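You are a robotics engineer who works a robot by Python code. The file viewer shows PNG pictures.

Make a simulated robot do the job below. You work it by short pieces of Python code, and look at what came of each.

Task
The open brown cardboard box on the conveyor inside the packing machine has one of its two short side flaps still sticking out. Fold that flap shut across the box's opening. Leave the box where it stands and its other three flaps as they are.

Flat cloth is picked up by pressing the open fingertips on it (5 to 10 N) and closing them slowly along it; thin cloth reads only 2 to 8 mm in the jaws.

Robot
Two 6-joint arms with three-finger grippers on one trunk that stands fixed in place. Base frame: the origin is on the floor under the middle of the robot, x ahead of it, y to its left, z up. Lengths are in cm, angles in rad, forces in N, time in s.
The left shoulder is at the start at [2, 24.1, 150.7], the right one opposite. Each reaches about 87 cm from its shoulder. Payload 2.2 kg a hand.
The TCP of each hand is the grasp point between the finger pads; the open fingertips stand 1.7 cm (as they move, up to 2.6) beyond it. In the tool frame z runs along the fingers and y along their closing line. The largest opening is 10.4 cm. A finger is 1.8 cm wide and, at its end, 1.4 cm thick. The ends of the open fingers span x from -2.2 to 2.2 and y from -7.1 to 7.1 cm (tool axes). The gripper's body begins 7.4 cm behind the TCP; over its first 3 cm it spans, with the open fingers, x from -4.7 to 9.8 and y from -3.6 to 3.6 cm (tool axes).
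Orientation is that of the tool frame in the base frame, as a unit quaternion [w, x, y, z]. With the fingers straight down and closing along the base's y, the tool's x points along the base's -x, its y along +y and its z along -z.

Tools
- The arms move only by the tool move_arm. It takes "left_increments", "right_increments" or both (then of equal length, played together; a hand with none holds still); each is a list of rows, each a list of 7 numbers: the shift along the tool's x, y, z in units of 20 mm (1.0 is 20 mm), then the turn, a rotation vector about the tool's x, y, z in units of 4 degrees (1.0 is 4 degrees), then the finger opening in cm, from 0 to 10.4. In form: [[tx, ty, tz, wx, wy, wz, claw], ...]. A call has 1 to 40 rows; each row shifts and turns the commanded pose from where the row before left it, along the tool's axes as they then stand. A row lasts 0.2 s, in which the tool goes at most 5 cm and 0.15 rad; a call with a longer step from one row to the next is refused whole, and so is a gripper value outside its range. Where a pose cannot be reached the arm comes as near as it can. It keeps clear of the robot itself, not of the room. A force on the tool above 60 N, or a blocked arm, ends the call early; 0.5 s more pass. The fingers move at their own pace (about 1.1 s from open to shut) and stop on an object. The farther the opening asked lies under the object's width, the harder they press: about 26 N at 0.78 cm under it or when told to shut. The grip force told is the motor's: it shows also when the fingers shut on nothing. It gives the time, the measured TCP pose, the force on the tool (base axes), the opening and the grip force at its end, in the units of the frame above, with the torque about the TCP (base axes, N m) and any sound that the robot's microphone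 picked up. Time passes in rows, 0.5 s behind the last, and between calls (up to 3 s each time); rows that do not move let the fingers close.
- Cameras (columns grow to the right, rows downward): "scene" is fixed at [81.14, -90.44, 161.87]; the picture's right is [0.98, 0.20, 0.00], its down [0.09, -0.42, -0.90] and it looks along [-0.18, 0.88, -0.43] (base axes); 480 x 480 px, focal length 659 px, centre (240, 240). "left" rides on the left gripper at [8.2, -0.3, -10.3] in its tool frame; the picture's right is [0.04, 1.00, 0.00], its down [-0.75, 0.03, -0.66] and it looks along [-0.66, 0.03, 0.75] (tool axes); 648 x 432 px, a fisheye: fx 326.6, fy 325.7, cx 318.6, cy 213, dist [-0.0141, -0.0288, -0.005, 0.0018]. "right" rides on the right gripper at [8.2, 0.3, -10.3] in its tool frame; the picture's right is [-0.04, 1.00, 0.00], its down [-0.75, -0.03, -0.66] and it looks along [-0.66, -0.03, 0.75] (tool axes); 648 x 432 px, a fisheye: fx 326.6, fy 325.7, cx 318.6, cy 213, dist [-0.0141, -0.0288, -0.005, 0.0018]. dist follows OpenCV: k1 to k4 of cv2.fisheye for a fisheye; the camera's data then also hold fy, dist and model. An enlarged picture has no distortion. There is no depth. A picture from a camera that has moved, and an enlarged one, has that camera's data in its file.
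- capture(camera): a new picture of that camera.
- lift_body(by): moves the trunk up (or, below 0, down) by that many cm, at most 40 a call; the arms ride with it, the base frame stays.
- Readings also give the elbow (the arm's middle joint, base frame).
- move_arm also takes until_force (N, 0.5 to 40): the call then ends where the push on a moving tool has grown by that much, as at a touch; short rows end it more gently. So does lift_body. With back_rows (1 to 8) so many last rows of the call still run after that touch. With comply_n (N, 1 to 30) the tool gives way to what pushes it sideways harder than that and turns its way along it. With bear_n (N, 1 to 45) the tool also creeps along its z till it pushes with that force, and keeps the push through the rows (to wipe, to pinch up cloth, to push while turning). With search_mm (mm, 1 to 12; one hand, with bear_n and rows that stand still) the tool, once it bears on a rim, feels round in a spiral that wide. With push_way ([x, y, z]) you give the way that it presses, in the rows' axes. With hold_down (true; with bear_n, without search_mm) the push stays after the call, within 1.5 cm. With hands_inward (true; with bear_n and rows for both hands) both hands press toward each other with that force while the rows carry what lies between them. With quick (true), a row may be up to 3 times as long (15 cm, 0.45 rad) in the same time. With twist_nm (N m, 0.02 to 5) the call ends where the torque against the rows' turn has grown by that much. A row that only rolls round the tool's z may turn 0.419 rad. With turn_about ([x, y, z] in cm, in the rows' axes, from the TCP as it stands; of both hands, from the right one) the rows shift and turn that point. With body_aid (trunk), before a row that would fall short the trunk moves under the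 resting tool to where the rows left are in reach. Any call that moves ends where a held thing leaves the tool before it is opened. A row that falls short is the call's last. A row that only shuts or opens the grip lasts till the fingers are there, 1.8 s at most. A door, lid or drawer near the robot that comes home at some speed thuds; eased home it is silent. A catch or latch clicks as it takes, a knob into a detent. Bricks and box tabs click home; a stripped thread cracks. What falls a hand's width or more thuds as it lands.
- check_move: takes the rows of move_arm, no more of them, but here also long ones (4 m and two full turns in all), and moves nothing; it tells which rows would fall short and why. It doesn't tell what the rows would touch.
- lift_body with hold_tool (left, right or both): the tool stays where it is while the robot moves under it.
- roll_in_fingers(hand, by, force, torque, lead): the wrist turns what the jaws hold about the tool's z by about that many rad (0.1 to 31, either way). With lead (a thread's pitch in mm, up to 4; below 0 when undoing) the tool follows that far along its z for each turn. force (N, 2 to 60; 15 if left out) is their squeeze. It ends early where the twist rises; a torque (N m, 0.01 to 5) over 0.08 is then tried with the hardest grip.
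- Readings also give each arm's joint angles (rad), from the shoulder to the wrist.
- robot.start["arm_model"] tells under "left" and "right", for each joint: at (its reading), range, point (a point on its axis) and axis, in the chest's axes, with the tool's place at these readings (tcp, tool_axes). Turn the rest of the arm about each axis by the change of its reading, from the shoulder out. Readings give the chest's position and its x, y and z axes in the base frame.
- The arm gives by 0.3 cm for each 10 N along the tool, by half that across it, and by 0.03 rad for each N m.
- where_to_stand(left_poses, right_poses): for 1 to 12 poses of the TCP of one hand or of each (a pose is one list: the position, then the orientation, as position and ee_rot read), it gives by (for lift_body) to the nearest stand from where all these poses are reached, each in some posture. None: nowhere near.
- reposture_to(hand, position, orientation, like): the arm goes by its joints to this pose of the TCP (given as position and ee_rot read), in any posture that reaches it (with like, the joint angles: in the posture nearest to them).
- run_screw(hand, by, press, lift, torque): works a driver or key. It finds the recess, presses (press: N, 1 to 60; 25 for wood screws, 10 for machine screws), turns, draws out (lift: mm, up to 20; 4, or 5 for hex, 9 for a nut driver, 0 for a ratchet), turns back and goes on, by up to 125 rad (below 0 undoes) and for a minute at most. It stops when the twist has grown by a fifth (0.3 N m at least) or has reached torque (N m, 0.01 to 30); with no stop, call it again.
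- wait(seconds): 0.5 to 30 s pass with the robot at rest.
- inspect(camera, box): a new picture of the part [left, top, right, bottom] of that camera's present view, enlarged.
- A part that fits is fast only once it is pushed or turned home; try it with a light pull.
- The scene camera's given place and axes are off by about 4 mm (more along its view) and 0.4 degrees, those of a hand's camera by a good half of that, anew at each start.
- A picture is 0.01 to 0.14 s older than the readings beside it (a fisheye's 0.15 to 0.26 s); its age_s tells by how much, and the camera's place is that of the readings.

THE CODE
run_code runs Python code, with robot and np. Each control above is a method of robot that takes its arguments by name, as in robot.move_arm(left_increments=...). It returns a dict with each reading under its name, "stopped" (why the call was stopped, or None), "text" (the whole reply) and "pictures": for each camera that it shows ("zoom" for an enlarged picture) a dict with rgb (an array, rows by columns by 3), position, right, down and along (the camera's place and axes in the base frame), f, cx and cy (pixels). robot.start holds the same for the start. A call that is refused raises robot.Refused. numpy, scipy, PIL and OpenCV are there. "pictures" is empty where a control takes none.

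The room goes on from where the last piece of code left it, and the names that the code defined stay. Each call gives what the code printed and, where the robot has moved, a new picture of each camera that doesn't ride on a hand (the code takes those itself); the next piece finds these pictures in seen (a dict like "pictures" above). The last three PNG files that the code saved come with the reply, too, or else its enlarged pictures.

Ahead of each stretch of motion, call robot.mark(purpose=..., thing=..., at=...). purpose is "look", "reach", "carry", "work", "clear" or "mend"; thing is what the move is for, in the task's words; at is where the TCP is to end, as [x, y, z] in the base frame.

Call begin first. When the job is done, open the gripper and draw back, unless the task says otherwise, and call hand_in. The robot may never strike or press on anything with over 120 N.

Request:
begin()

```text
The code runs in /workdir/runs/start0.
clock: 0.0
left_position: [42.67, 47.63, 111.51]
left_ee_rot: [0.0, 0.0, 1.0, 0.001]
left_ft_force: [-0.4, -0.6, -0.3]
left_ft_torque: [0.03, -0.01, 0.0]
left_width: 10.39
left_grasp_force: 0.1
left_joint angles: [0.255, 0.707, 0.0, 1.609, 0.714, -1.854, 0.026]
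left_elbow: [11.59, 46.23, 126.11]
right_position: [51.55, -24.12, 111.58]
right_ee_rot: [0.0, -0.002, 1.0, 0.0]
right_ft_force: [0.1, -1.1, 0.1]
right_ft_torque: [0.02, 0.0, -0.02]
right_width: 10.41
right_grasp_force: 0.0
right_joint angles: [0.513, 0.0, 0.0, 1.496, 0.0, -2.009, 0.0]
right_elbow: [21.43, -24.26, 122.27]
trunk travel left (down, up): [-69.8, 4.3]
chest position: [0.07, -0.03, 150.68]
chest axes: [[1.0, 0.0, -0.0008], [0.0, 1.0, -0.0001], [0.0008, 0.0001, 1.0]]
at 0 s; pictures: scene
```

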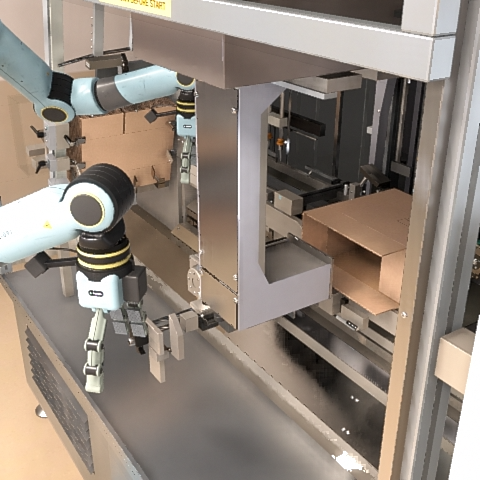

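```python
from PIL import Image
import json
print({k:v for k,v in robot.start.items() if k not in('pictures','text')})
def save(p,name,s=1):
    im=Image.fromarray(np.asarray(p['rgb']).astype(np.uint8))
    if s!=1: im=im.resize((int(im.width*s),int(im.height*s)),Image.LANCZOS)
    im.save(name)
z=robot.inspect(camera='scene',box=[270,160,430,320])
print(z['text'])
Z0=z['pictures']['zoom']
print({k:v for k,v in Z0.items() if k!='rgb'},Z0['rgb'].shape)
save(Z0,'z0.png')
L0=robot.capture(camera='left')['pictures']['left']
R0=robot.capture(camera='right')['pictures']['right']
save(L0,'l0.png',1.5);save(R0,'r0.png',1.5)
print({k:v for k,v in R0.items() if k!='rgb'})
```

```text
{'stopped': None, 'clock': 0.0, 'left_position': [42.67, 47.63, 111.51], 'left_ee_rot': [0.0, 0.0, 1.0, 0.001], 'left_ft_force': [-0.4, -0.6, -0.3], 'left_ft_torque': [0.03, -0.01, 0.0], 'left_width': 10.39, 'left_grasp_force': 0.1, 'left_joint angles': [0.255, 0.707, 0.0, 1.609, 0.714, -1.854, 0.026], 'left_elbow': [11.59, 46.23, 126.11], 'right_position': [51.55, -24.12, 111.58], 'right_ee_rot': [0.0, -0.002, 1.0, 0.0], 'right_ft_force': [0.1, -1.1, 0.1], 'right_ft_torque': [0.02, 0.0, -0.02], 'right_width': 10.41, 'right_grasp_force': 0.0, 'right_joint angles': [0.513, 0.0, 0.0, 1.496, 0.0, -2.009, 0.0], 'right_elbow': [21.43, -24.26, 122.27], 'trunk travel left (down, up)': [-69.8, 4.3], 'chest position': [0.07, -0.03, 150.68], 'chest axes': [[1.0, 0.0, -0.0008], [0.0, 1.0, -0.0001], [0.0008, 0.0001, 1.0]], 'arm_model': {'left': {'at': [0.25534, 0.70703, 0.0, 1.60832, 0.71384, -1.85424, 0.02531], 'range': [[-1.15192, 2.96706], [-0.40143, 2.56563], [0.0, 0.0], [0.03491, 2.51327], [-2.86234, 2.86234], [-2.00713, 2.00713], [-3.00197, 3.00197]], 'point': [[1.95, 17.0, 0.03], [1.95, 24.1, 0.03], [3.93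, 30.79, -7.54], [11.49, 46.39, -24.44], [21.91, 48.12, -23.81], [42.58, 47.59, -17.77], [42.59, 47.6, -23.27]], 'axis': [[0.0, -1.0, -0.0001], [0.9675, 0.0, 0.253], [0.0, 0.0, 0.0], [0.1643, -0.7602, -0.6285], [-0.9596, 0.0244, -0.2804], [-0.0254, -0.9997, -0.0001], [-0.0008, -0.0001, 1.0]], 'slides': [False, False, False, False, False, False, False], 'tcp': [42.6, 47.6, -38.98], 'tool_axes': [[-1.0, 0.0001, -0.0008], [0.0001, 1.0, 0.0001], [0.0008, 0.0001, -1.0]]}, 'right': {'at': [0.51365, 0.0, 0.0, 1.49592, 0.0, -2.00905, 0.0], 'range': [[-1.15192, 2.96706], [-0.40143, 2.56563], [0.0, 0.0], [0.03491, 2.51327], [-2.86234, 2.86234], [-2.00713, 2.00713], [-3.00197, 3.00197]], 'point': [[1.95, -17.04, 0.02], [1.95, -24.14, 0.02], [7.01, -24.14, -8.94], [21.47, -24.14, -28.37], [31.94, -24.14, -26.81], [51.43, -24.14, -17.66], [51.44, -24.14, -23.16]], 'axis': [[0.0, -1.0, -0.0001], [-0.8708, 0.0001, -0.4916], [0.0, 0.0, 0.0], [0.0, -1.0, -0.0001], [0.9052, -0.0001, 0.4251], [0.0, -1.0, -0.0001], [0.0009, 0.0001, -1.0]], 'slides': [False, False, False, False, False, False, False], 'tcp': [51.45, -24.14, -38.87], 'tool_axes': [[-1.0, 0.0, -0.0009], [0.0, 1.0, 0.0001], [0.0009, 0.0001, -1.0]]}}}
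3.00 times; it has an f, cx and cy of its own
{'position': array([ 81.14, -90.44, 161.87]), 'right': array([0.9788, 0.205 , 0.    ]), 'down': array([ 0.0883, -0.4217, -0.9024]), 'along': array([-0.185 ,  0.8832, -0.4309]), 'f': 1978.2, 'cx': -90.0, 'cy': 240.0, 'age_s': 0.032} (480, 480, 3)
{'position': array([ 43.18, -23.76, 121.98]), 'right': array([ 4.110e-02,  9.992e-01, -3.000e-04]), 'down': array([ 0.7545, -0.0308,  0.6555]), 'along': array([ 0.6549, -0.0271, -0.7552]), 'f': 326.6, 'cx': 318.6, 'cy': 213.0, 'fy': 325.7, 'dist': array([-0.0141, -0.0288, -0.005 ,  0.0018]), 'model': 'fisheye', 'age_s': 0.214}
at 0 s; pictures: z0.png, l0.png, r0.png
```

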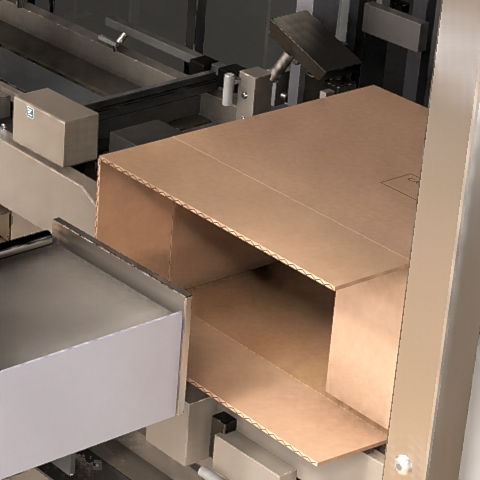

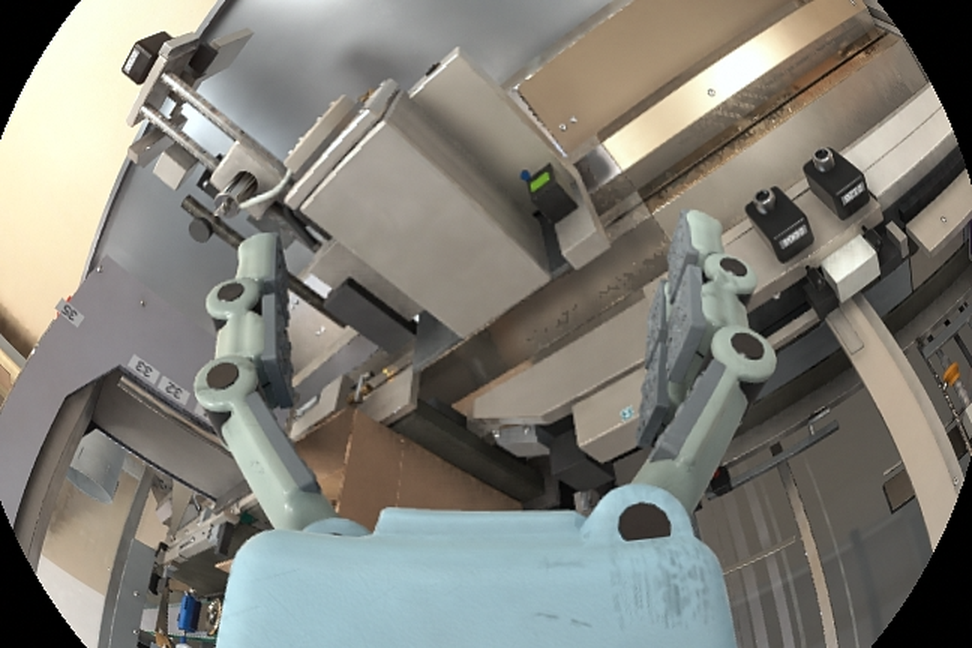

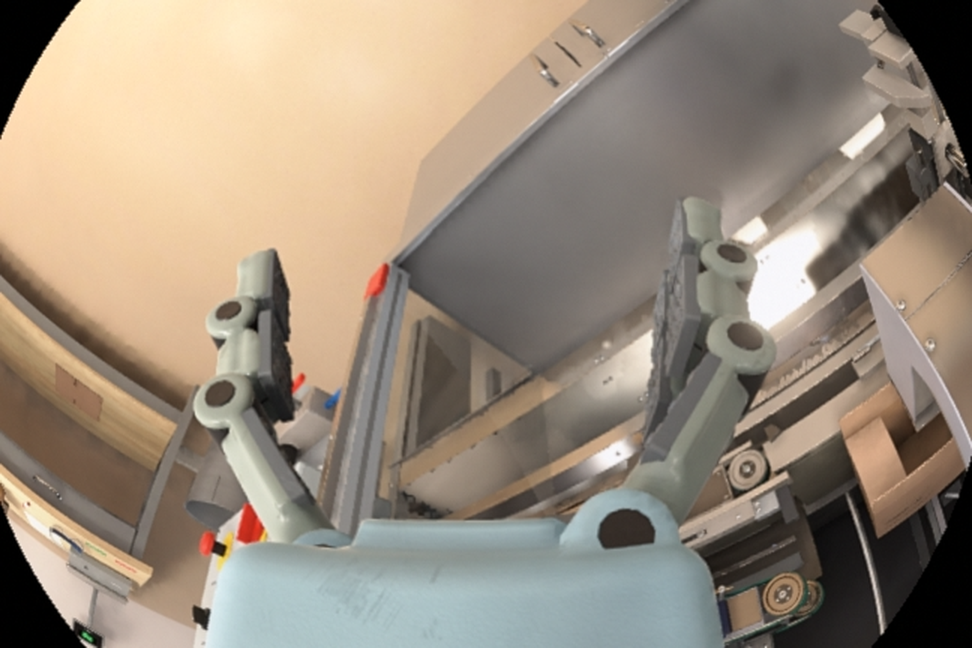

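```python
S0=robot.capture(camera='scene')['pictures']['scene']
def insp(cam,box,name=None,s=1):
    z=robot.inspect(camera=cam,box=box); p=z['pictures']['zoom']
    if name: save(p,name,s)
    print(z['text'],{k:v for k,v in p.items() if k!='rgb'},p['rgb'].shape)
    return p
ZR=insp('right',[528,240,648,380],'zr.png',2)
ZL=insp('left',[160,220,400,380],'zl.png',1.5)
ZS=insp('scene',[130,130,430,430],'zs.png',2)
```

```text
0.97 times; it has an f, cx and cy of its own {'position': array([ 43.18, -23.76, 121.98]), 'right': array([ 4.110e-02,  9.992e-01, -3.000e-04]), 'down': array([ 0.7545, -0.0308,  0.6555]), 'along': array([ 0.6549, -0.0271, -0.7552]), 'f': 316.7, 'cx': -31.3, 'cy': -31.3, 'age_s': 0.214} (648, 648, 3)
2.25 times; it has an f, cx and cy of its own {'position': array([ 34.39,  47.27, 121.93]), 'right': array([-4.100e-02,  9.992e-01,  3.000e-04]), 'down': array([0.753 , 0.0307, 0.6573]), 'along': array([ 0.6568,  0.0272, -0.7536]), 'f': 734.0, 'cx': 439.9, 'cy': 83.6, 'age_s': 0.225} (648, 648, 3)
1.60 times; it has an f, cx and cy of its own {'position': array([ 81.14, -90.44, 161.87]), 'right': array([0.9788, 0.205 , 0.    ]), 'down': array([ 0.0883, -0.4217, -0.9024]), 'along': array([-0.185 ,  0.8832, -0.4309]), 'f': 1055.0, 'cx': 176.0, 'cy': 176.0, 'age_s': 0.032} (480, 480, 3)
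at 0 s; pictures: zr.png, zl.png, zs.png
```

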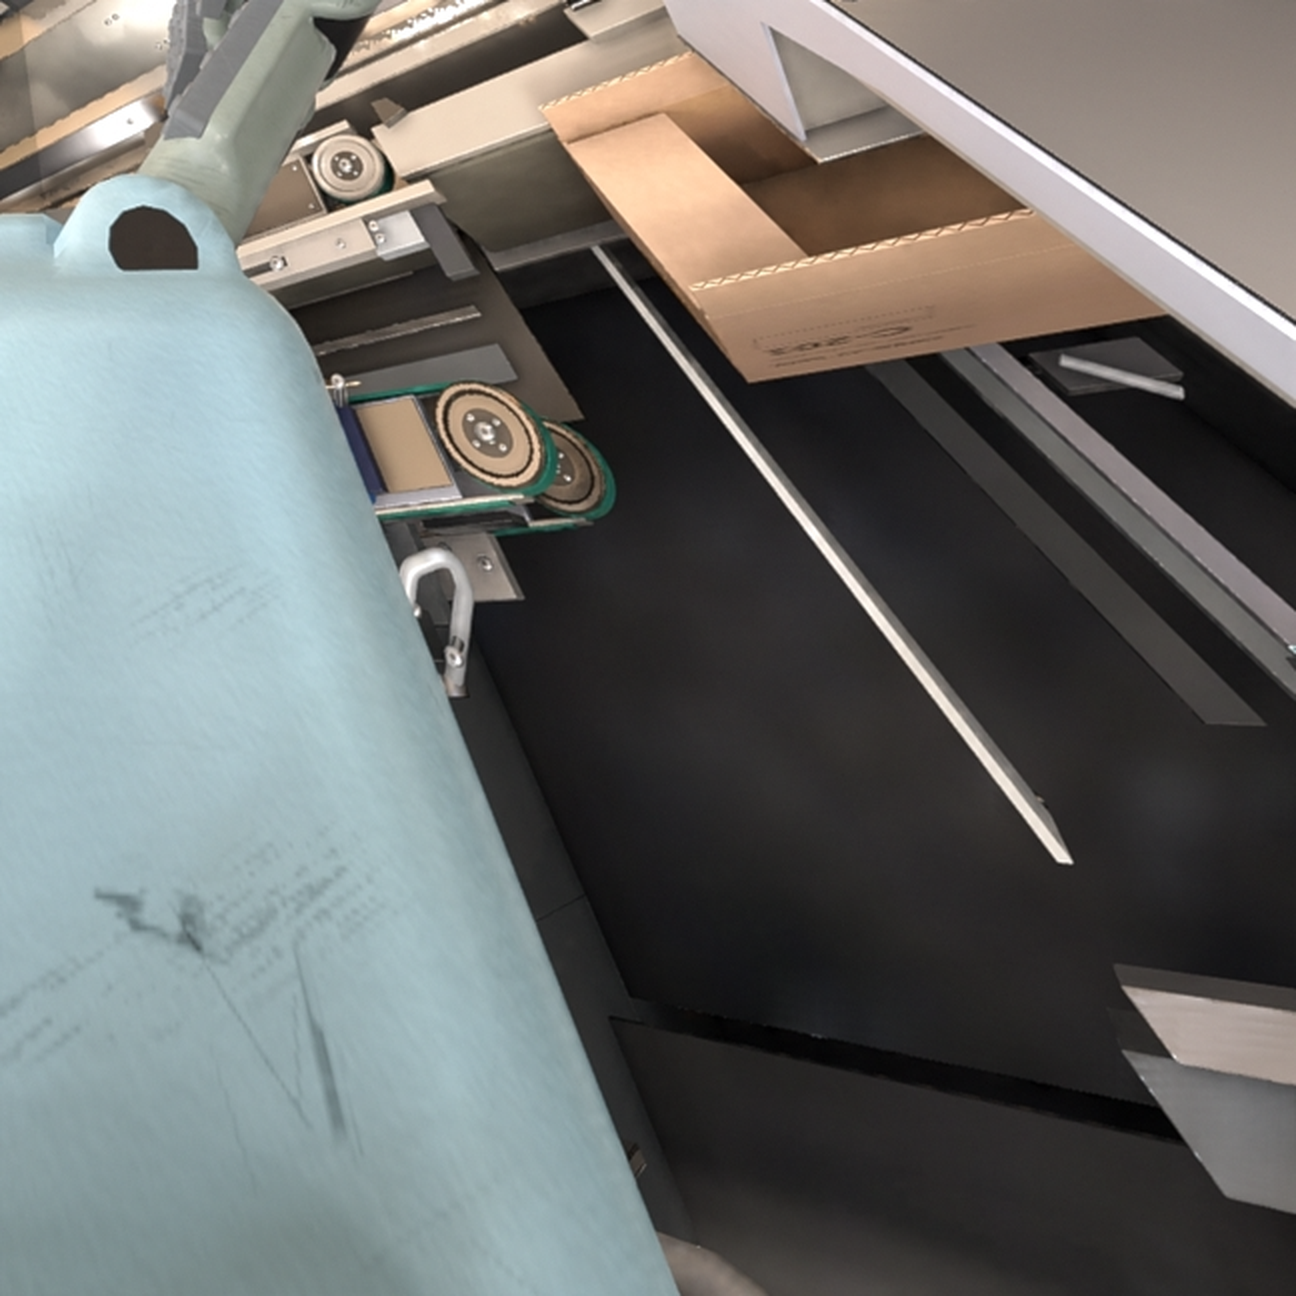

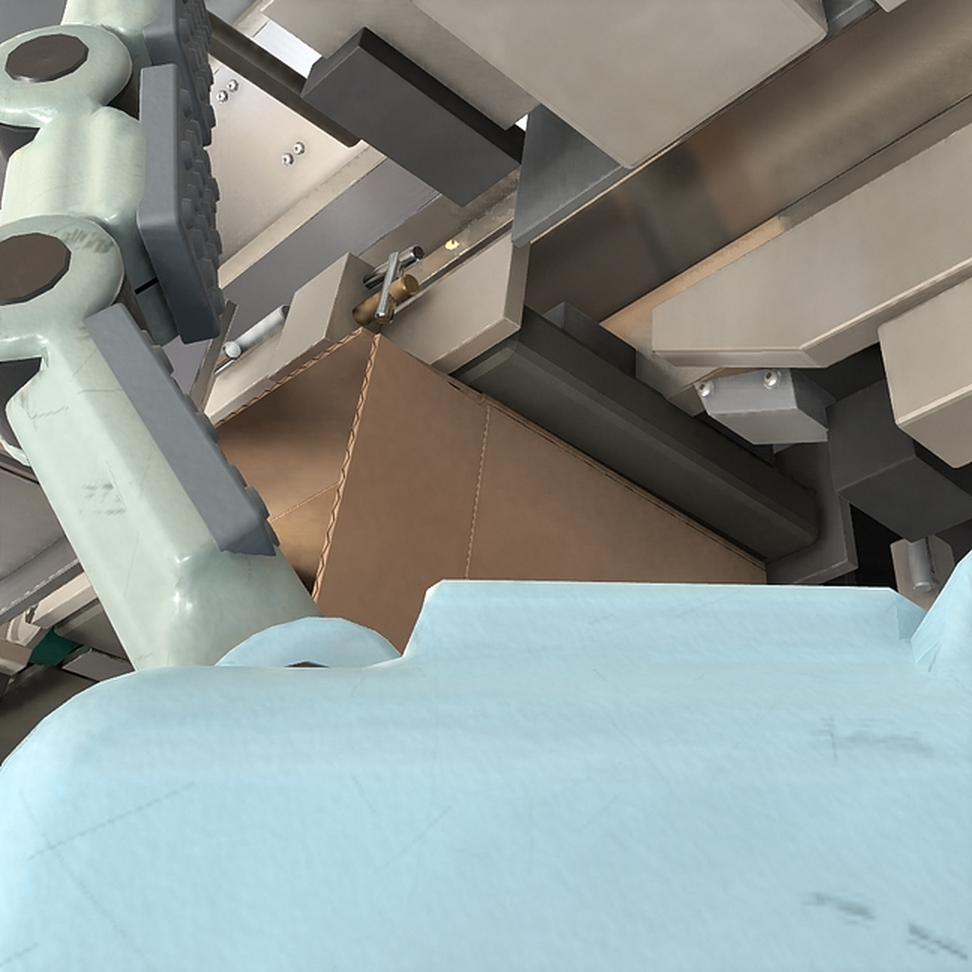

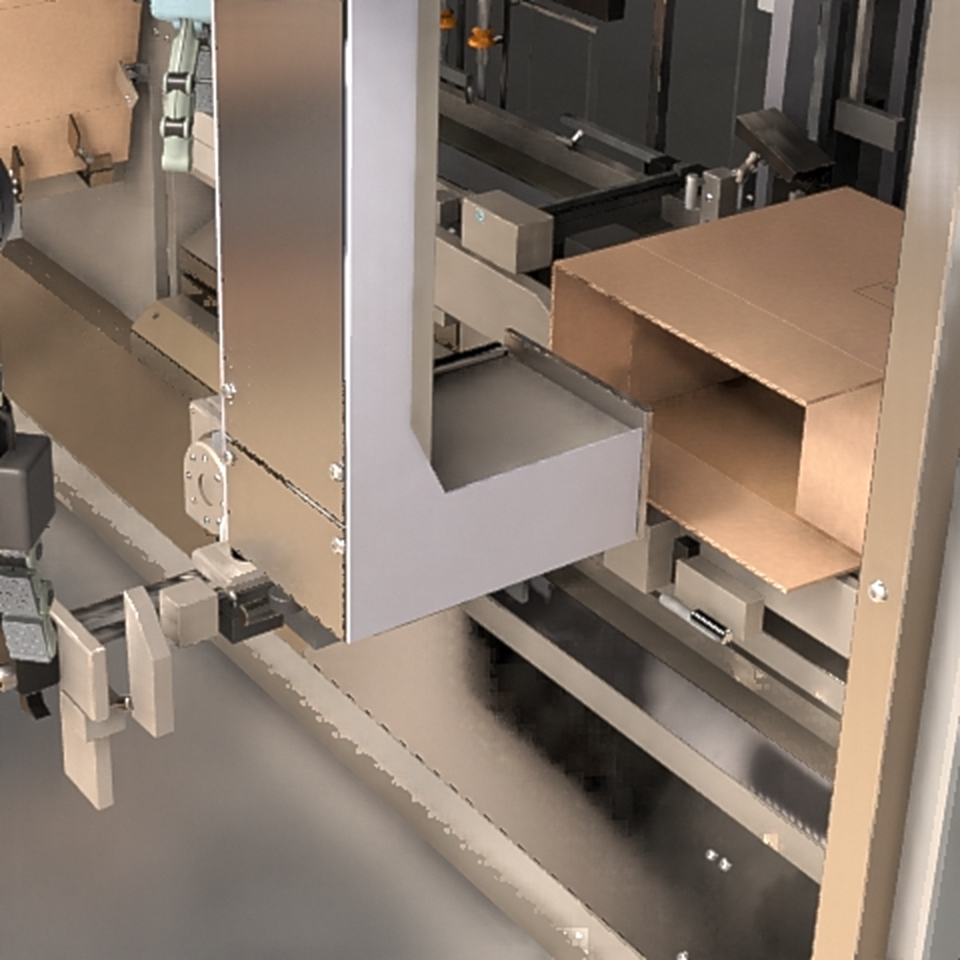

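```python
import cv2
from scipy.spatial.transform import Rotation as Rot
def ray(p,uv):
    u,v=uv
    if p.get('model')=='fisheye':
        K=np.array([[p['f'],0,p['cx']],[0,p['fy'],p['cy']],[0,0,1]])
        xd=np.array([(u-p['cx'])/p['f'],(v-p['cy'])/p['fy']]); td=np.linalg.norm(xd); t=td
        k=p['dist']
        for _ in range(50):
            t=td/(1+k[0]*t**2+k[1]*t**4+k[2]*t**6+k[3]*t**8)
        d=np.r_[np.sin(t)*xd/max(td,1e-9),np.cos(t)]
    else:
        d=np.array([(u-p['cx'])/p['f'],(v-p['cy'])/p['f'],1])
    d=d[0]*np.array(p['right'])+d[1]*np.array(p['down'])+d[2]*np.array(p['along'])
    return np.array(p['position'],float),d/np.linalg.norm(d)
def proj(p,X):
    X=np.array(X,float)-p['position']
    c=np.array([X@p['right'],X@p['down'],X@p['along']])
    if p.get('model')=='fisheye':
        r=np.hypot(c[0],c[1]);t=np.arctan2(r,c[2]);k=p['dist']
        td=t*(1+k[0]*t**2+k[1]*t**4+k[2]*t**6+k[3]*t**8)
        return np.array([p['cx']+p['f']*td*c[0]/r,p['cy']+p['fy']*td*c[1]/r])
    return np.array([p['cx']+p['f']*c[0]/c[2],p['cy']+p['f']*c[1]/c[2]])
def tri(*obs):
    A=np.zeros((3,3));b=np.zeros(3);rs=[ray(p,uv) for p,uv in obs]
    for o,d in rs:
        M=np.eye(3)-np.outer(d,d);A+=M;b+=M@o
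    X=np.linalg.solve(A,b)
    return X,[round(float(np.linalg.norm(np.cross(X-o,d))),2) for o,d in rs]
def onz(p,uv,z):
    o,d=ray(p,uv);return o+d*(z-o[2])/d[2]
def onpl(p,uv,P,n):
    o,d=ray(p,uv);return o+d*((np.array(P)-o)@n)/(d@n)
np.set_printoptions(precision=2,suppress=True)
A=tri((Z0,(335,288)),(ZR,(345,144.5)));print('A',A)
B=tri((Z0,(316,464)),(ZR,(270,54)));print('B',B)
C=tri((Z0,(327,392)),(ZR,(332,57)));print('C',C)
zt=A[0][2];zb=B[0][2]
print('D',onz(Z0,(100,157),zt),'G',onz(Z0,(175,138),zt),'H',onz(Z0,(375,85),zt),'I',onz(ZR,(374.5,190.5),zt))
print('E',onz(ZL,(378/1.5,333/1.5),zb),'F',onz(ZL,(488/1.5,402/1.5),zb),onz(ZL,(767/1.5,565/1.5),zb))
print('pusher corner',tri((Z0,(188,293)),(ZR,(409,81))))
print('pusher inner',tri((ZS,(222,245)),(ZR,(382,11))))
```

```text
A (array([ 84.44,  18.41, 107.82]), [0.28, 0.28])
B (array([84.35, 18.33, 95.58]), [0.19, 0.19])
C (array([84.84, 27.04, 95.96]), [0.16, 0.16])
D [ 68.12  36.17 107.82] G [ 72.92  40.69 107.82] H [ 86.87  54.29 107.82] I [102.22  35.08 107.82]
E [68.25 37.95 95.58] F [72.56 41.85 95.58] [85.55 54.6  95.58]
pusher corner (array([ 75.6 ,  21.21, 105.  ]), [0.41, 0.41])
pusher inner (array([ 65.12,  10.91, 104.11]), [0.29, 0.29])
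at 0 s; pictures: none, as the robot has not moved
```

```python
Za=insp('scene',[285,180,365,260],'za.png',2)
Zb=insp('scene',[335,240,415,320],'zb.png',2)
Zc=insp('left',[205,255,305,345],'zc.png',1.5)
```

```text
6.00 times; it has an f, cx and cy of its own {'position': array([ 81.14, -90.44, 161.87]), 'right': array([0.98, 0.2 , 0.  ]), 'down': array([ 0.09, -0.42, -0.9 ]), 'along': array([-0.18,  0.88, -0.43]), 'f': 3956.4, 'cx': -270.0, 'cy': 360.0, 'age_s': 0.032} (480, 480, 3)
6.00 times; it has an f, cx and cy of its own {'position': array([ 81.14, -90.44, 161.87]), 'right': array([0.98, 0.2 , 0.  ]), 'down': array([ 0.09, -0.42, -0.9 ]), 'along': array([-0.18,  0.88, -0.43]), 'f': 3956.4, 'cx': -570.0, 'cy': 0.0, 'age_s': 0.032} (480, 480, 3)
5.73 times; it has an f, cx and cy of its own {'position': array([ 34.39,  47.27, 121.93]), 'right': array([-0.04,  1.  ,  0.  ]), 'down': array([0.75, 0.03, 0.66]), 'along': array([ 0.66,  0.03, -0.75]), 'f': 1871.5, 'cx': 726.4, 'cy': -220.9, 'age_s': 0.225} (648, 648, 3)
at 0 s; pictures: za.png, zb.png, zc.png
```

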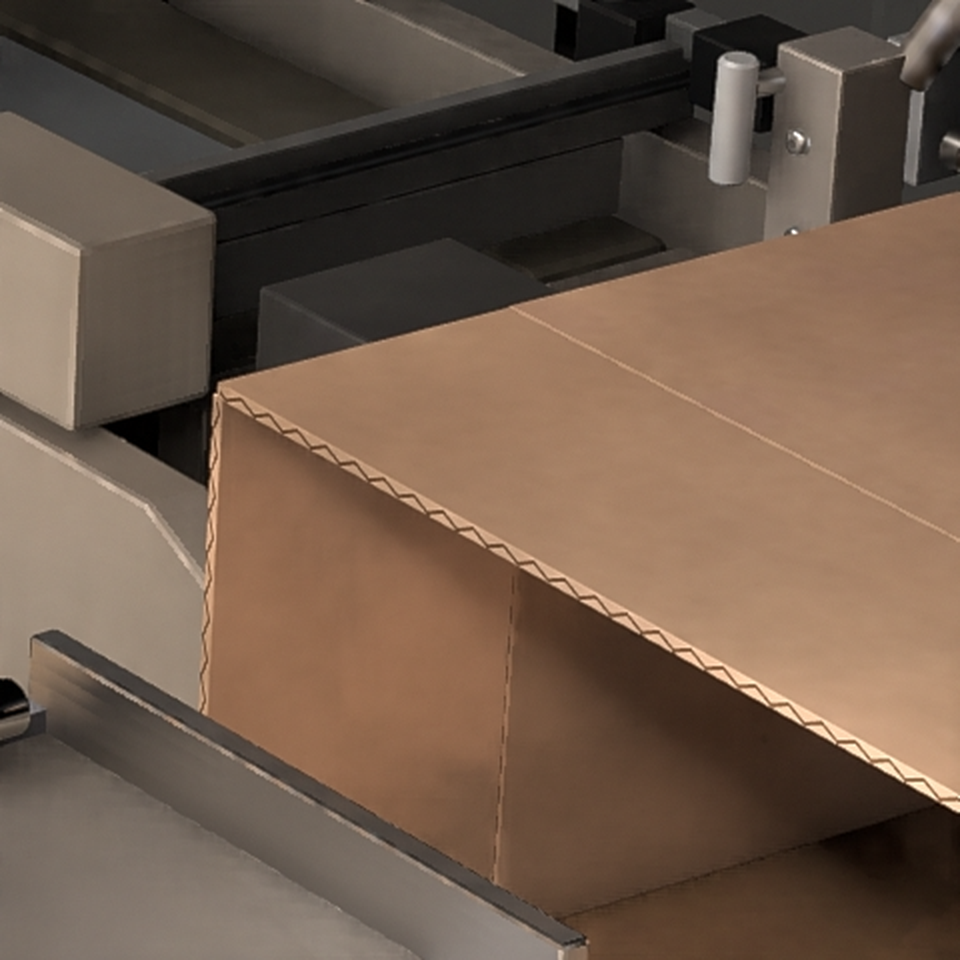

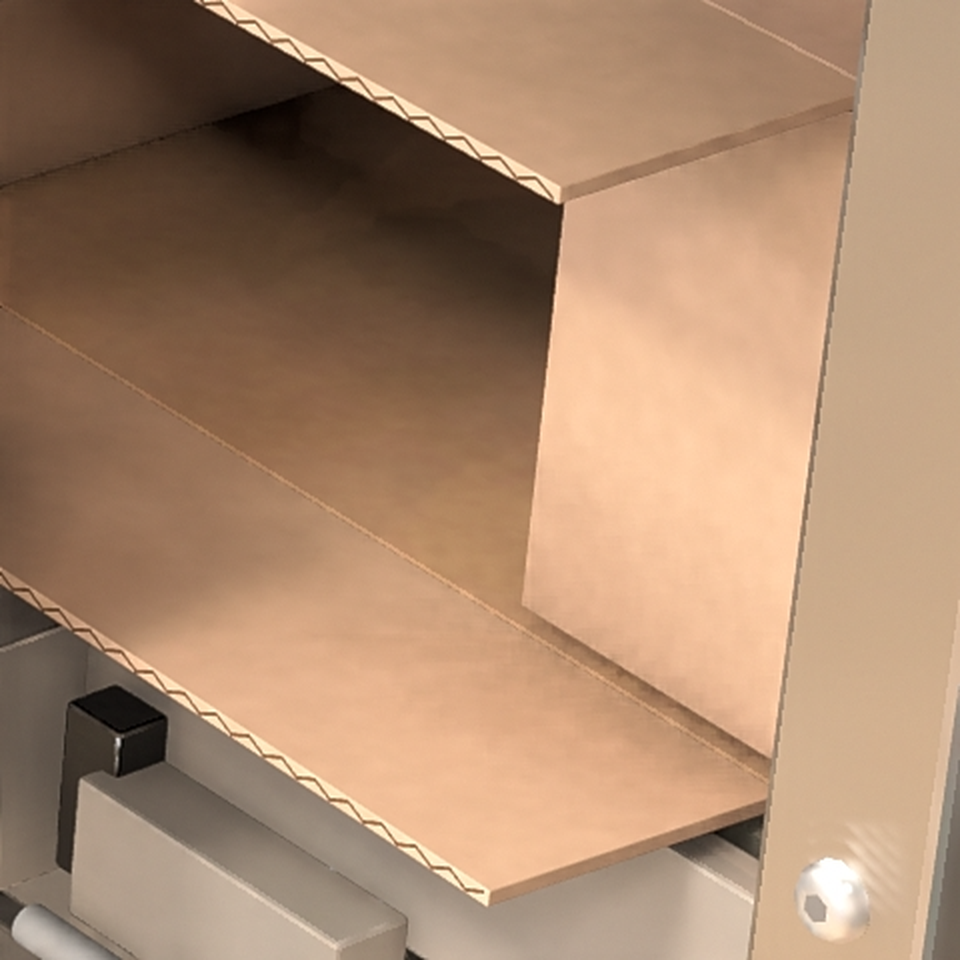

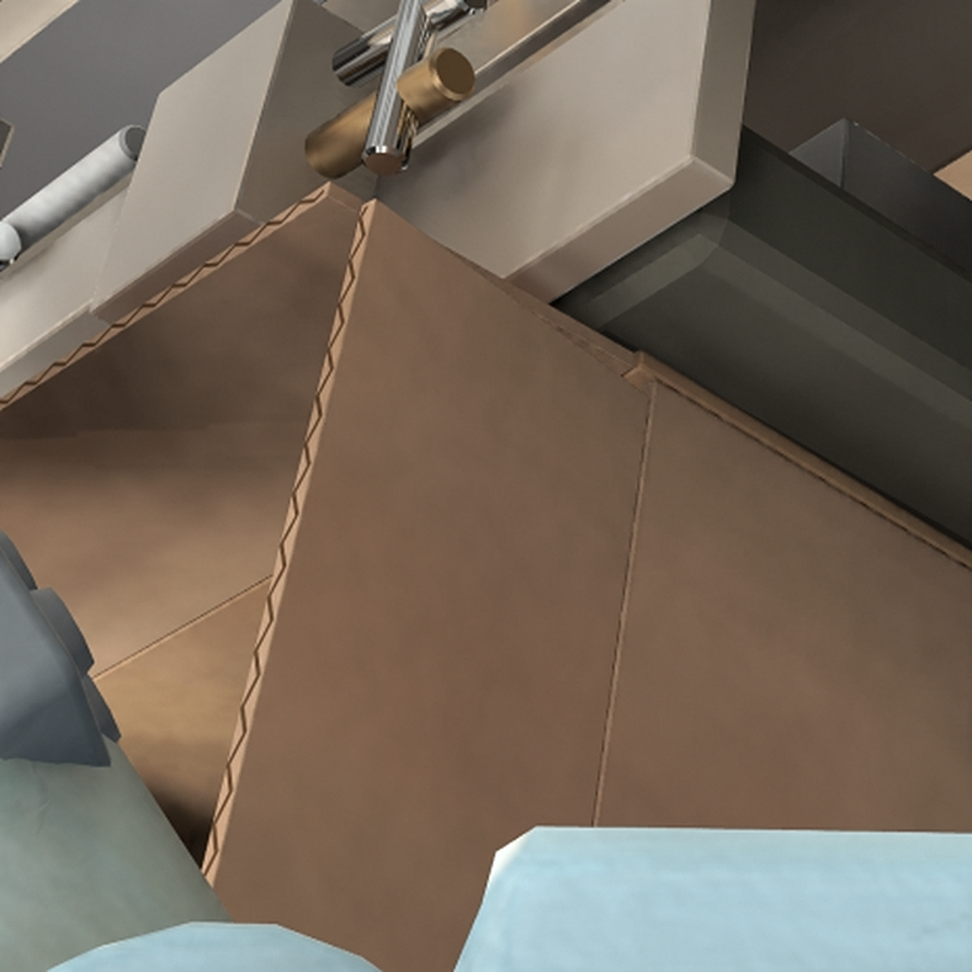

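```python
Zd=insp('scene',[0,0,240,240],'zd.png',2)
Ze=insp('scene',[200,0,440,240],'ze.png',2)
Zf=insp('left',[20,150,260,432],'zf.png',1.5)
```

```text
2.00 times; it has an f, cx and cy of its own {'position': array([ 81.14, -90.44, 161.87]), 'right': array([0.98, 0.2 , 0.  ]), 'down': array([ 0.09, -0.42, -0.9 ]), 'along': array([-0.18,  0.88, -0.43]), 'f': 1318.8, 'cx': 480.0, 'cy': 480.0, 'age_s': 0.032} (480, 480, 3)
2.00 times; it has an f, cx and cy of its own {'position': array([ 81.14, -90.44, 161.87]), 'right': array([0.98, 0.2 , 0.  ]), 'down': array([ 0.09, -0.42, -0.9 ]), 'along': array([-0.18,  0.88, -0.43]), 'f': 1318.8, 'cx': 80.0, 'cy': 480.0, 'age_s': 0.032} (480, 480, 3)
0.81 times; it has an f, cx and cy of its own {'position': array([ 34.39,  47.27, 121.93]), 'right': array([-0.04,  1.  ,  0.  ]), 'down': array([0.75, 0.03, 0.66]), 'along': array([ 0.66,  0.03, -0.75]), 'f': 264.4, 'cx': 566.9, 'cy': 80.8, 'age_s': 0.225} (648, 648, 3)
at 0 s; pictures: zd.png, ze.png, zf.png
```

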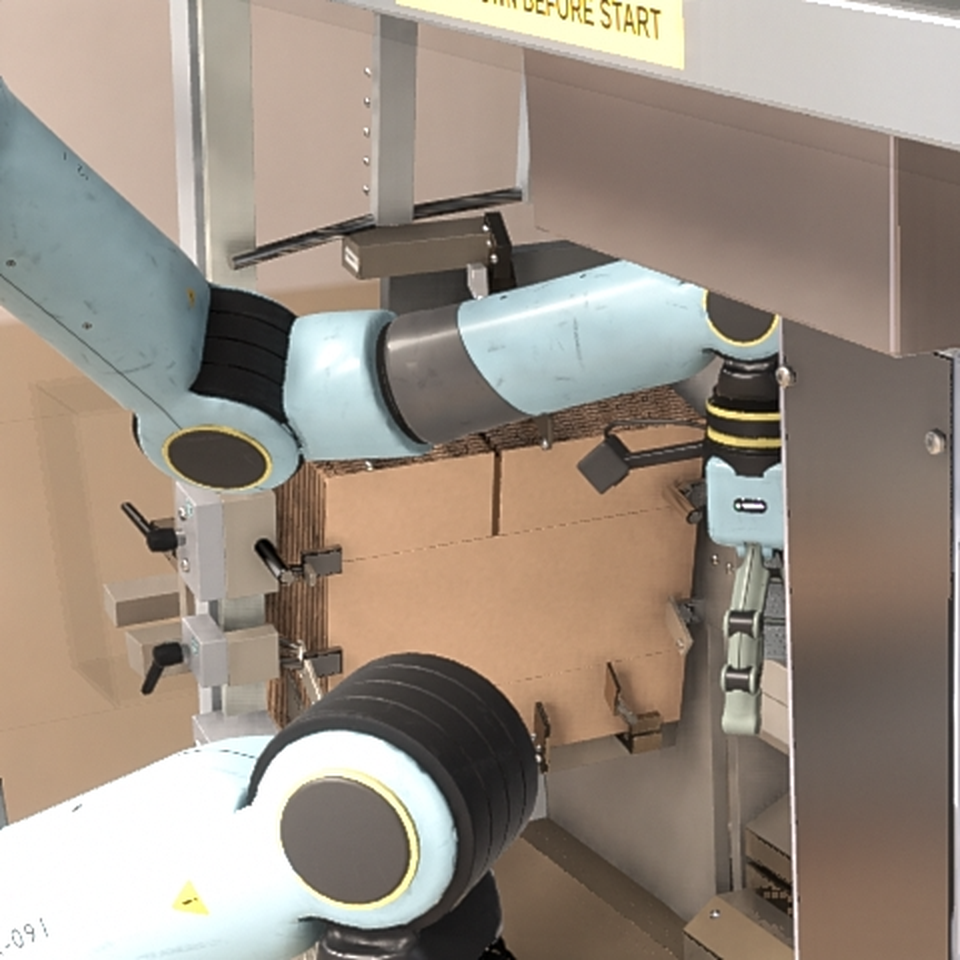

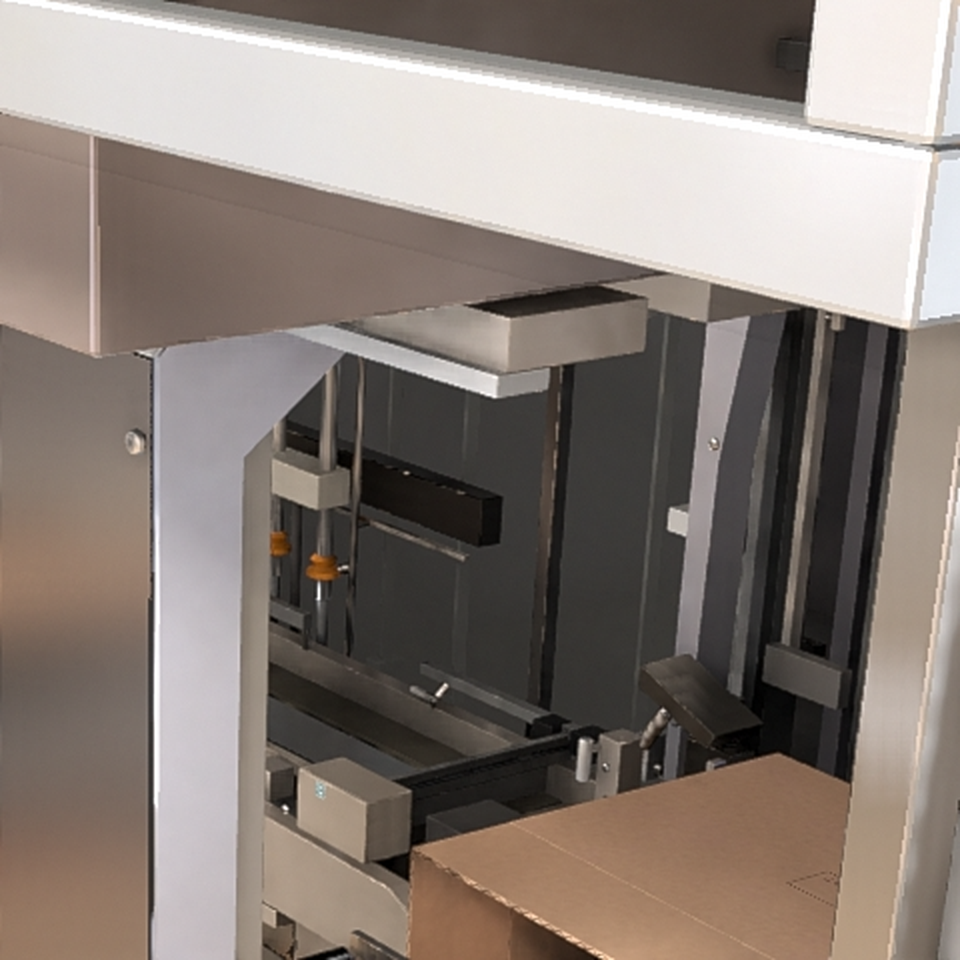

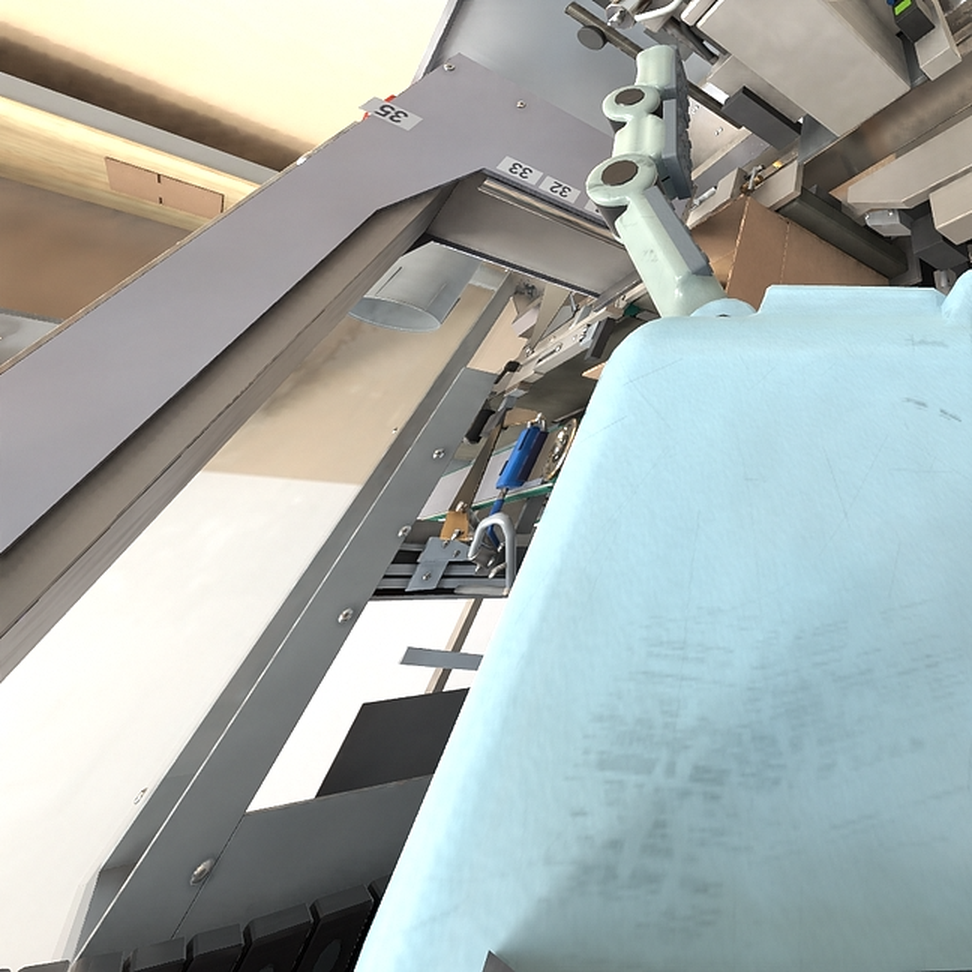

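```python
from scipy.optimize import least_squares
def adj(p,e):
    q=dict(p);R=Rot.from_rotvec(e[3:]).as_matrix()
    q['position']=np.array(p['position'])+e[:3]
    for k in('right','down','along'):q[k]=R@np.array(p[k])
    return q
# box frame: origin bottom of far hinge (outer), u into box, w to left(outside), z up
def model(x):
    O=x[:3];a=x[3];W,H,Lf,Dp=x[4:8]
    u=np.array([np.cos(a),np.sin(a),0]);w=np.array([-np.sin(a),np.cos(a),0]);z=np.array([0,0,1.])
    P=lambda a,b,c:O+a*u+b*w+c*z
    return dict(A=P(-Lf,-W,H),B=P(-Lf,-W,0.3),C=P(0,-W+Lf,0.6),D=P(-Lf,0,H),G=P(0,0,H),H=P(Dp,0,H),I=P(Dp,-W,H),E=P(-Lf,0,0),F=P(0,0,0),K=P(0,-W,H))
obs=[(0,Za,'D',(219/2,383/2)),(0,Za,'G',(257,153.5)),(0,Zb,'A',(281,94)),(0,Zb,'B',(245,446.5)),(0,Zb,'C',(261.5,302)),(0,Z0,'H',(375,85)),
(1,Zc,'E',(331/1.5,182/1.5)),(1,Zc,'F',(641/1.5,351/1.5)),
(2,ZR,'A',(346,146)),(2,ZR,'B',(270.5,55)),(2,ZR,'C',(332,57)),(2,ZR,'I',(374.5,190.5))]
def res(x):
    m=model(x);r=[]
    for c,p,k,uv in obs:
        q=adj(p,x[8+6*c:14+6*c]);o,d=ray(q,uv)
        r+=list(np.cross(m[k]-o,d)/0.12)
    for c,(sp,sr) in enumerate([(0.4,0.005),(0.25,0.004),(0.25,0.004)]):
        r+=list(x[8+6*c:11+6*c]/sp)+list(x[11+6*c:14+6*c]/sr)
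    return np.array(r)
x0=np.r_[72.7,41.3,95.4,0.75,24.2,12.3,6.3,19,np.zeros(18)]
s=least_squares(res,x0);X=s.x
print(X[:8],np.degrees(X[3]),X[8:].reshape(3,6)*[1,1,1,57,57,57],np.abs(s.fun).max())
print(np.sqrt(np.diag(np.linalg.inv(s.jac.T@s.jac)))[:8])
print(model(X))
Zg=insp('left',[100,200,260,360],'zg.png',1.5)
Zh=insp('left',[290,160,520,350],'zh.png',1.5)
Zi=insp('left',[150,20,420,260],'zi.png',1.5)
```

```text
[73.7  41.3  94.51  0.76 23.84 12.84  6.32 19.62] 43.35105927418404 [[ 0.36  0.01 -0.06 -0.08 -0.12 -0.24]
 [-0.01 -0.07  0.01 -0.   -0.03 -0.07]
 [-0.13  0.06  0.01  0.06  0.03  0.06]] 0.9164654332466012
[0.42 0.3  0.32 0.01 0.2  0.12 0.1  0.25]
{'A': array([ 85.47,  19.63, 107.34]), 'B': array([85.47, 19.63, 94.81]), 'C': array([85.73, 28.56, 95.11]), 'D': array([ 69.11,  36.96, 107.34]), 'G': array([ 73.7 ,  41.3 , 107.34]), 'H': array([ 87.97,  54.77, 107.34]), 'I': array([104.33,  37.43, 107.34]), 'E': array([69.11, 36.96, 94.51]), 'F': array([73.7 , 41.3 , 94.51]), 'K': array([ 90.07,  23.96, 107.34])}
2.76 times; it has an f, cx and cy of its own {'position': array([ 34.39,  47.27, 121.93]), 'right': array([-0.04,  1.  ,  0.  ]), 'down': array([0.75, 0.03, 0.66]), 'along': array([ 0.66,  0.03, -0.75]), 'f': 899.8, 'cx': 811.1, 'cy': 72.0, 'age_s': 0.225} (648, 648, 3)
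2.26 times; it has an f, cx and cy of its own {'position': array([ 34.39,  47.27, 121.93]), 'right': array([-0.04,  1.  ,  0.  ]), 'down': array([0.75, 0.03, 0.66]), 'along': array([ 0.66,  0.03, -0.75]), 'f': 736.6, 'cx': 69.0, 'cy': 197.1, 'age_s': 0.225} (648, 648, 3)
1.88 times; it has an f, cx and cy of its own {'position': array([ 34.39,  47.27, 121.93]), 'right': array([-0.04,  1.  ,  0.  ]), 'down': array([0.75, 0.03, 0.66]), 'along': array([ 0.66,  0.03, -0.75]), 'f': 614.3, 'cx': 418.4, 'cy': 514.5, 'age_s': 0.225} (648, 648, 3)
at 0 s; pictures: zg.png, zh.png, zi.png
```

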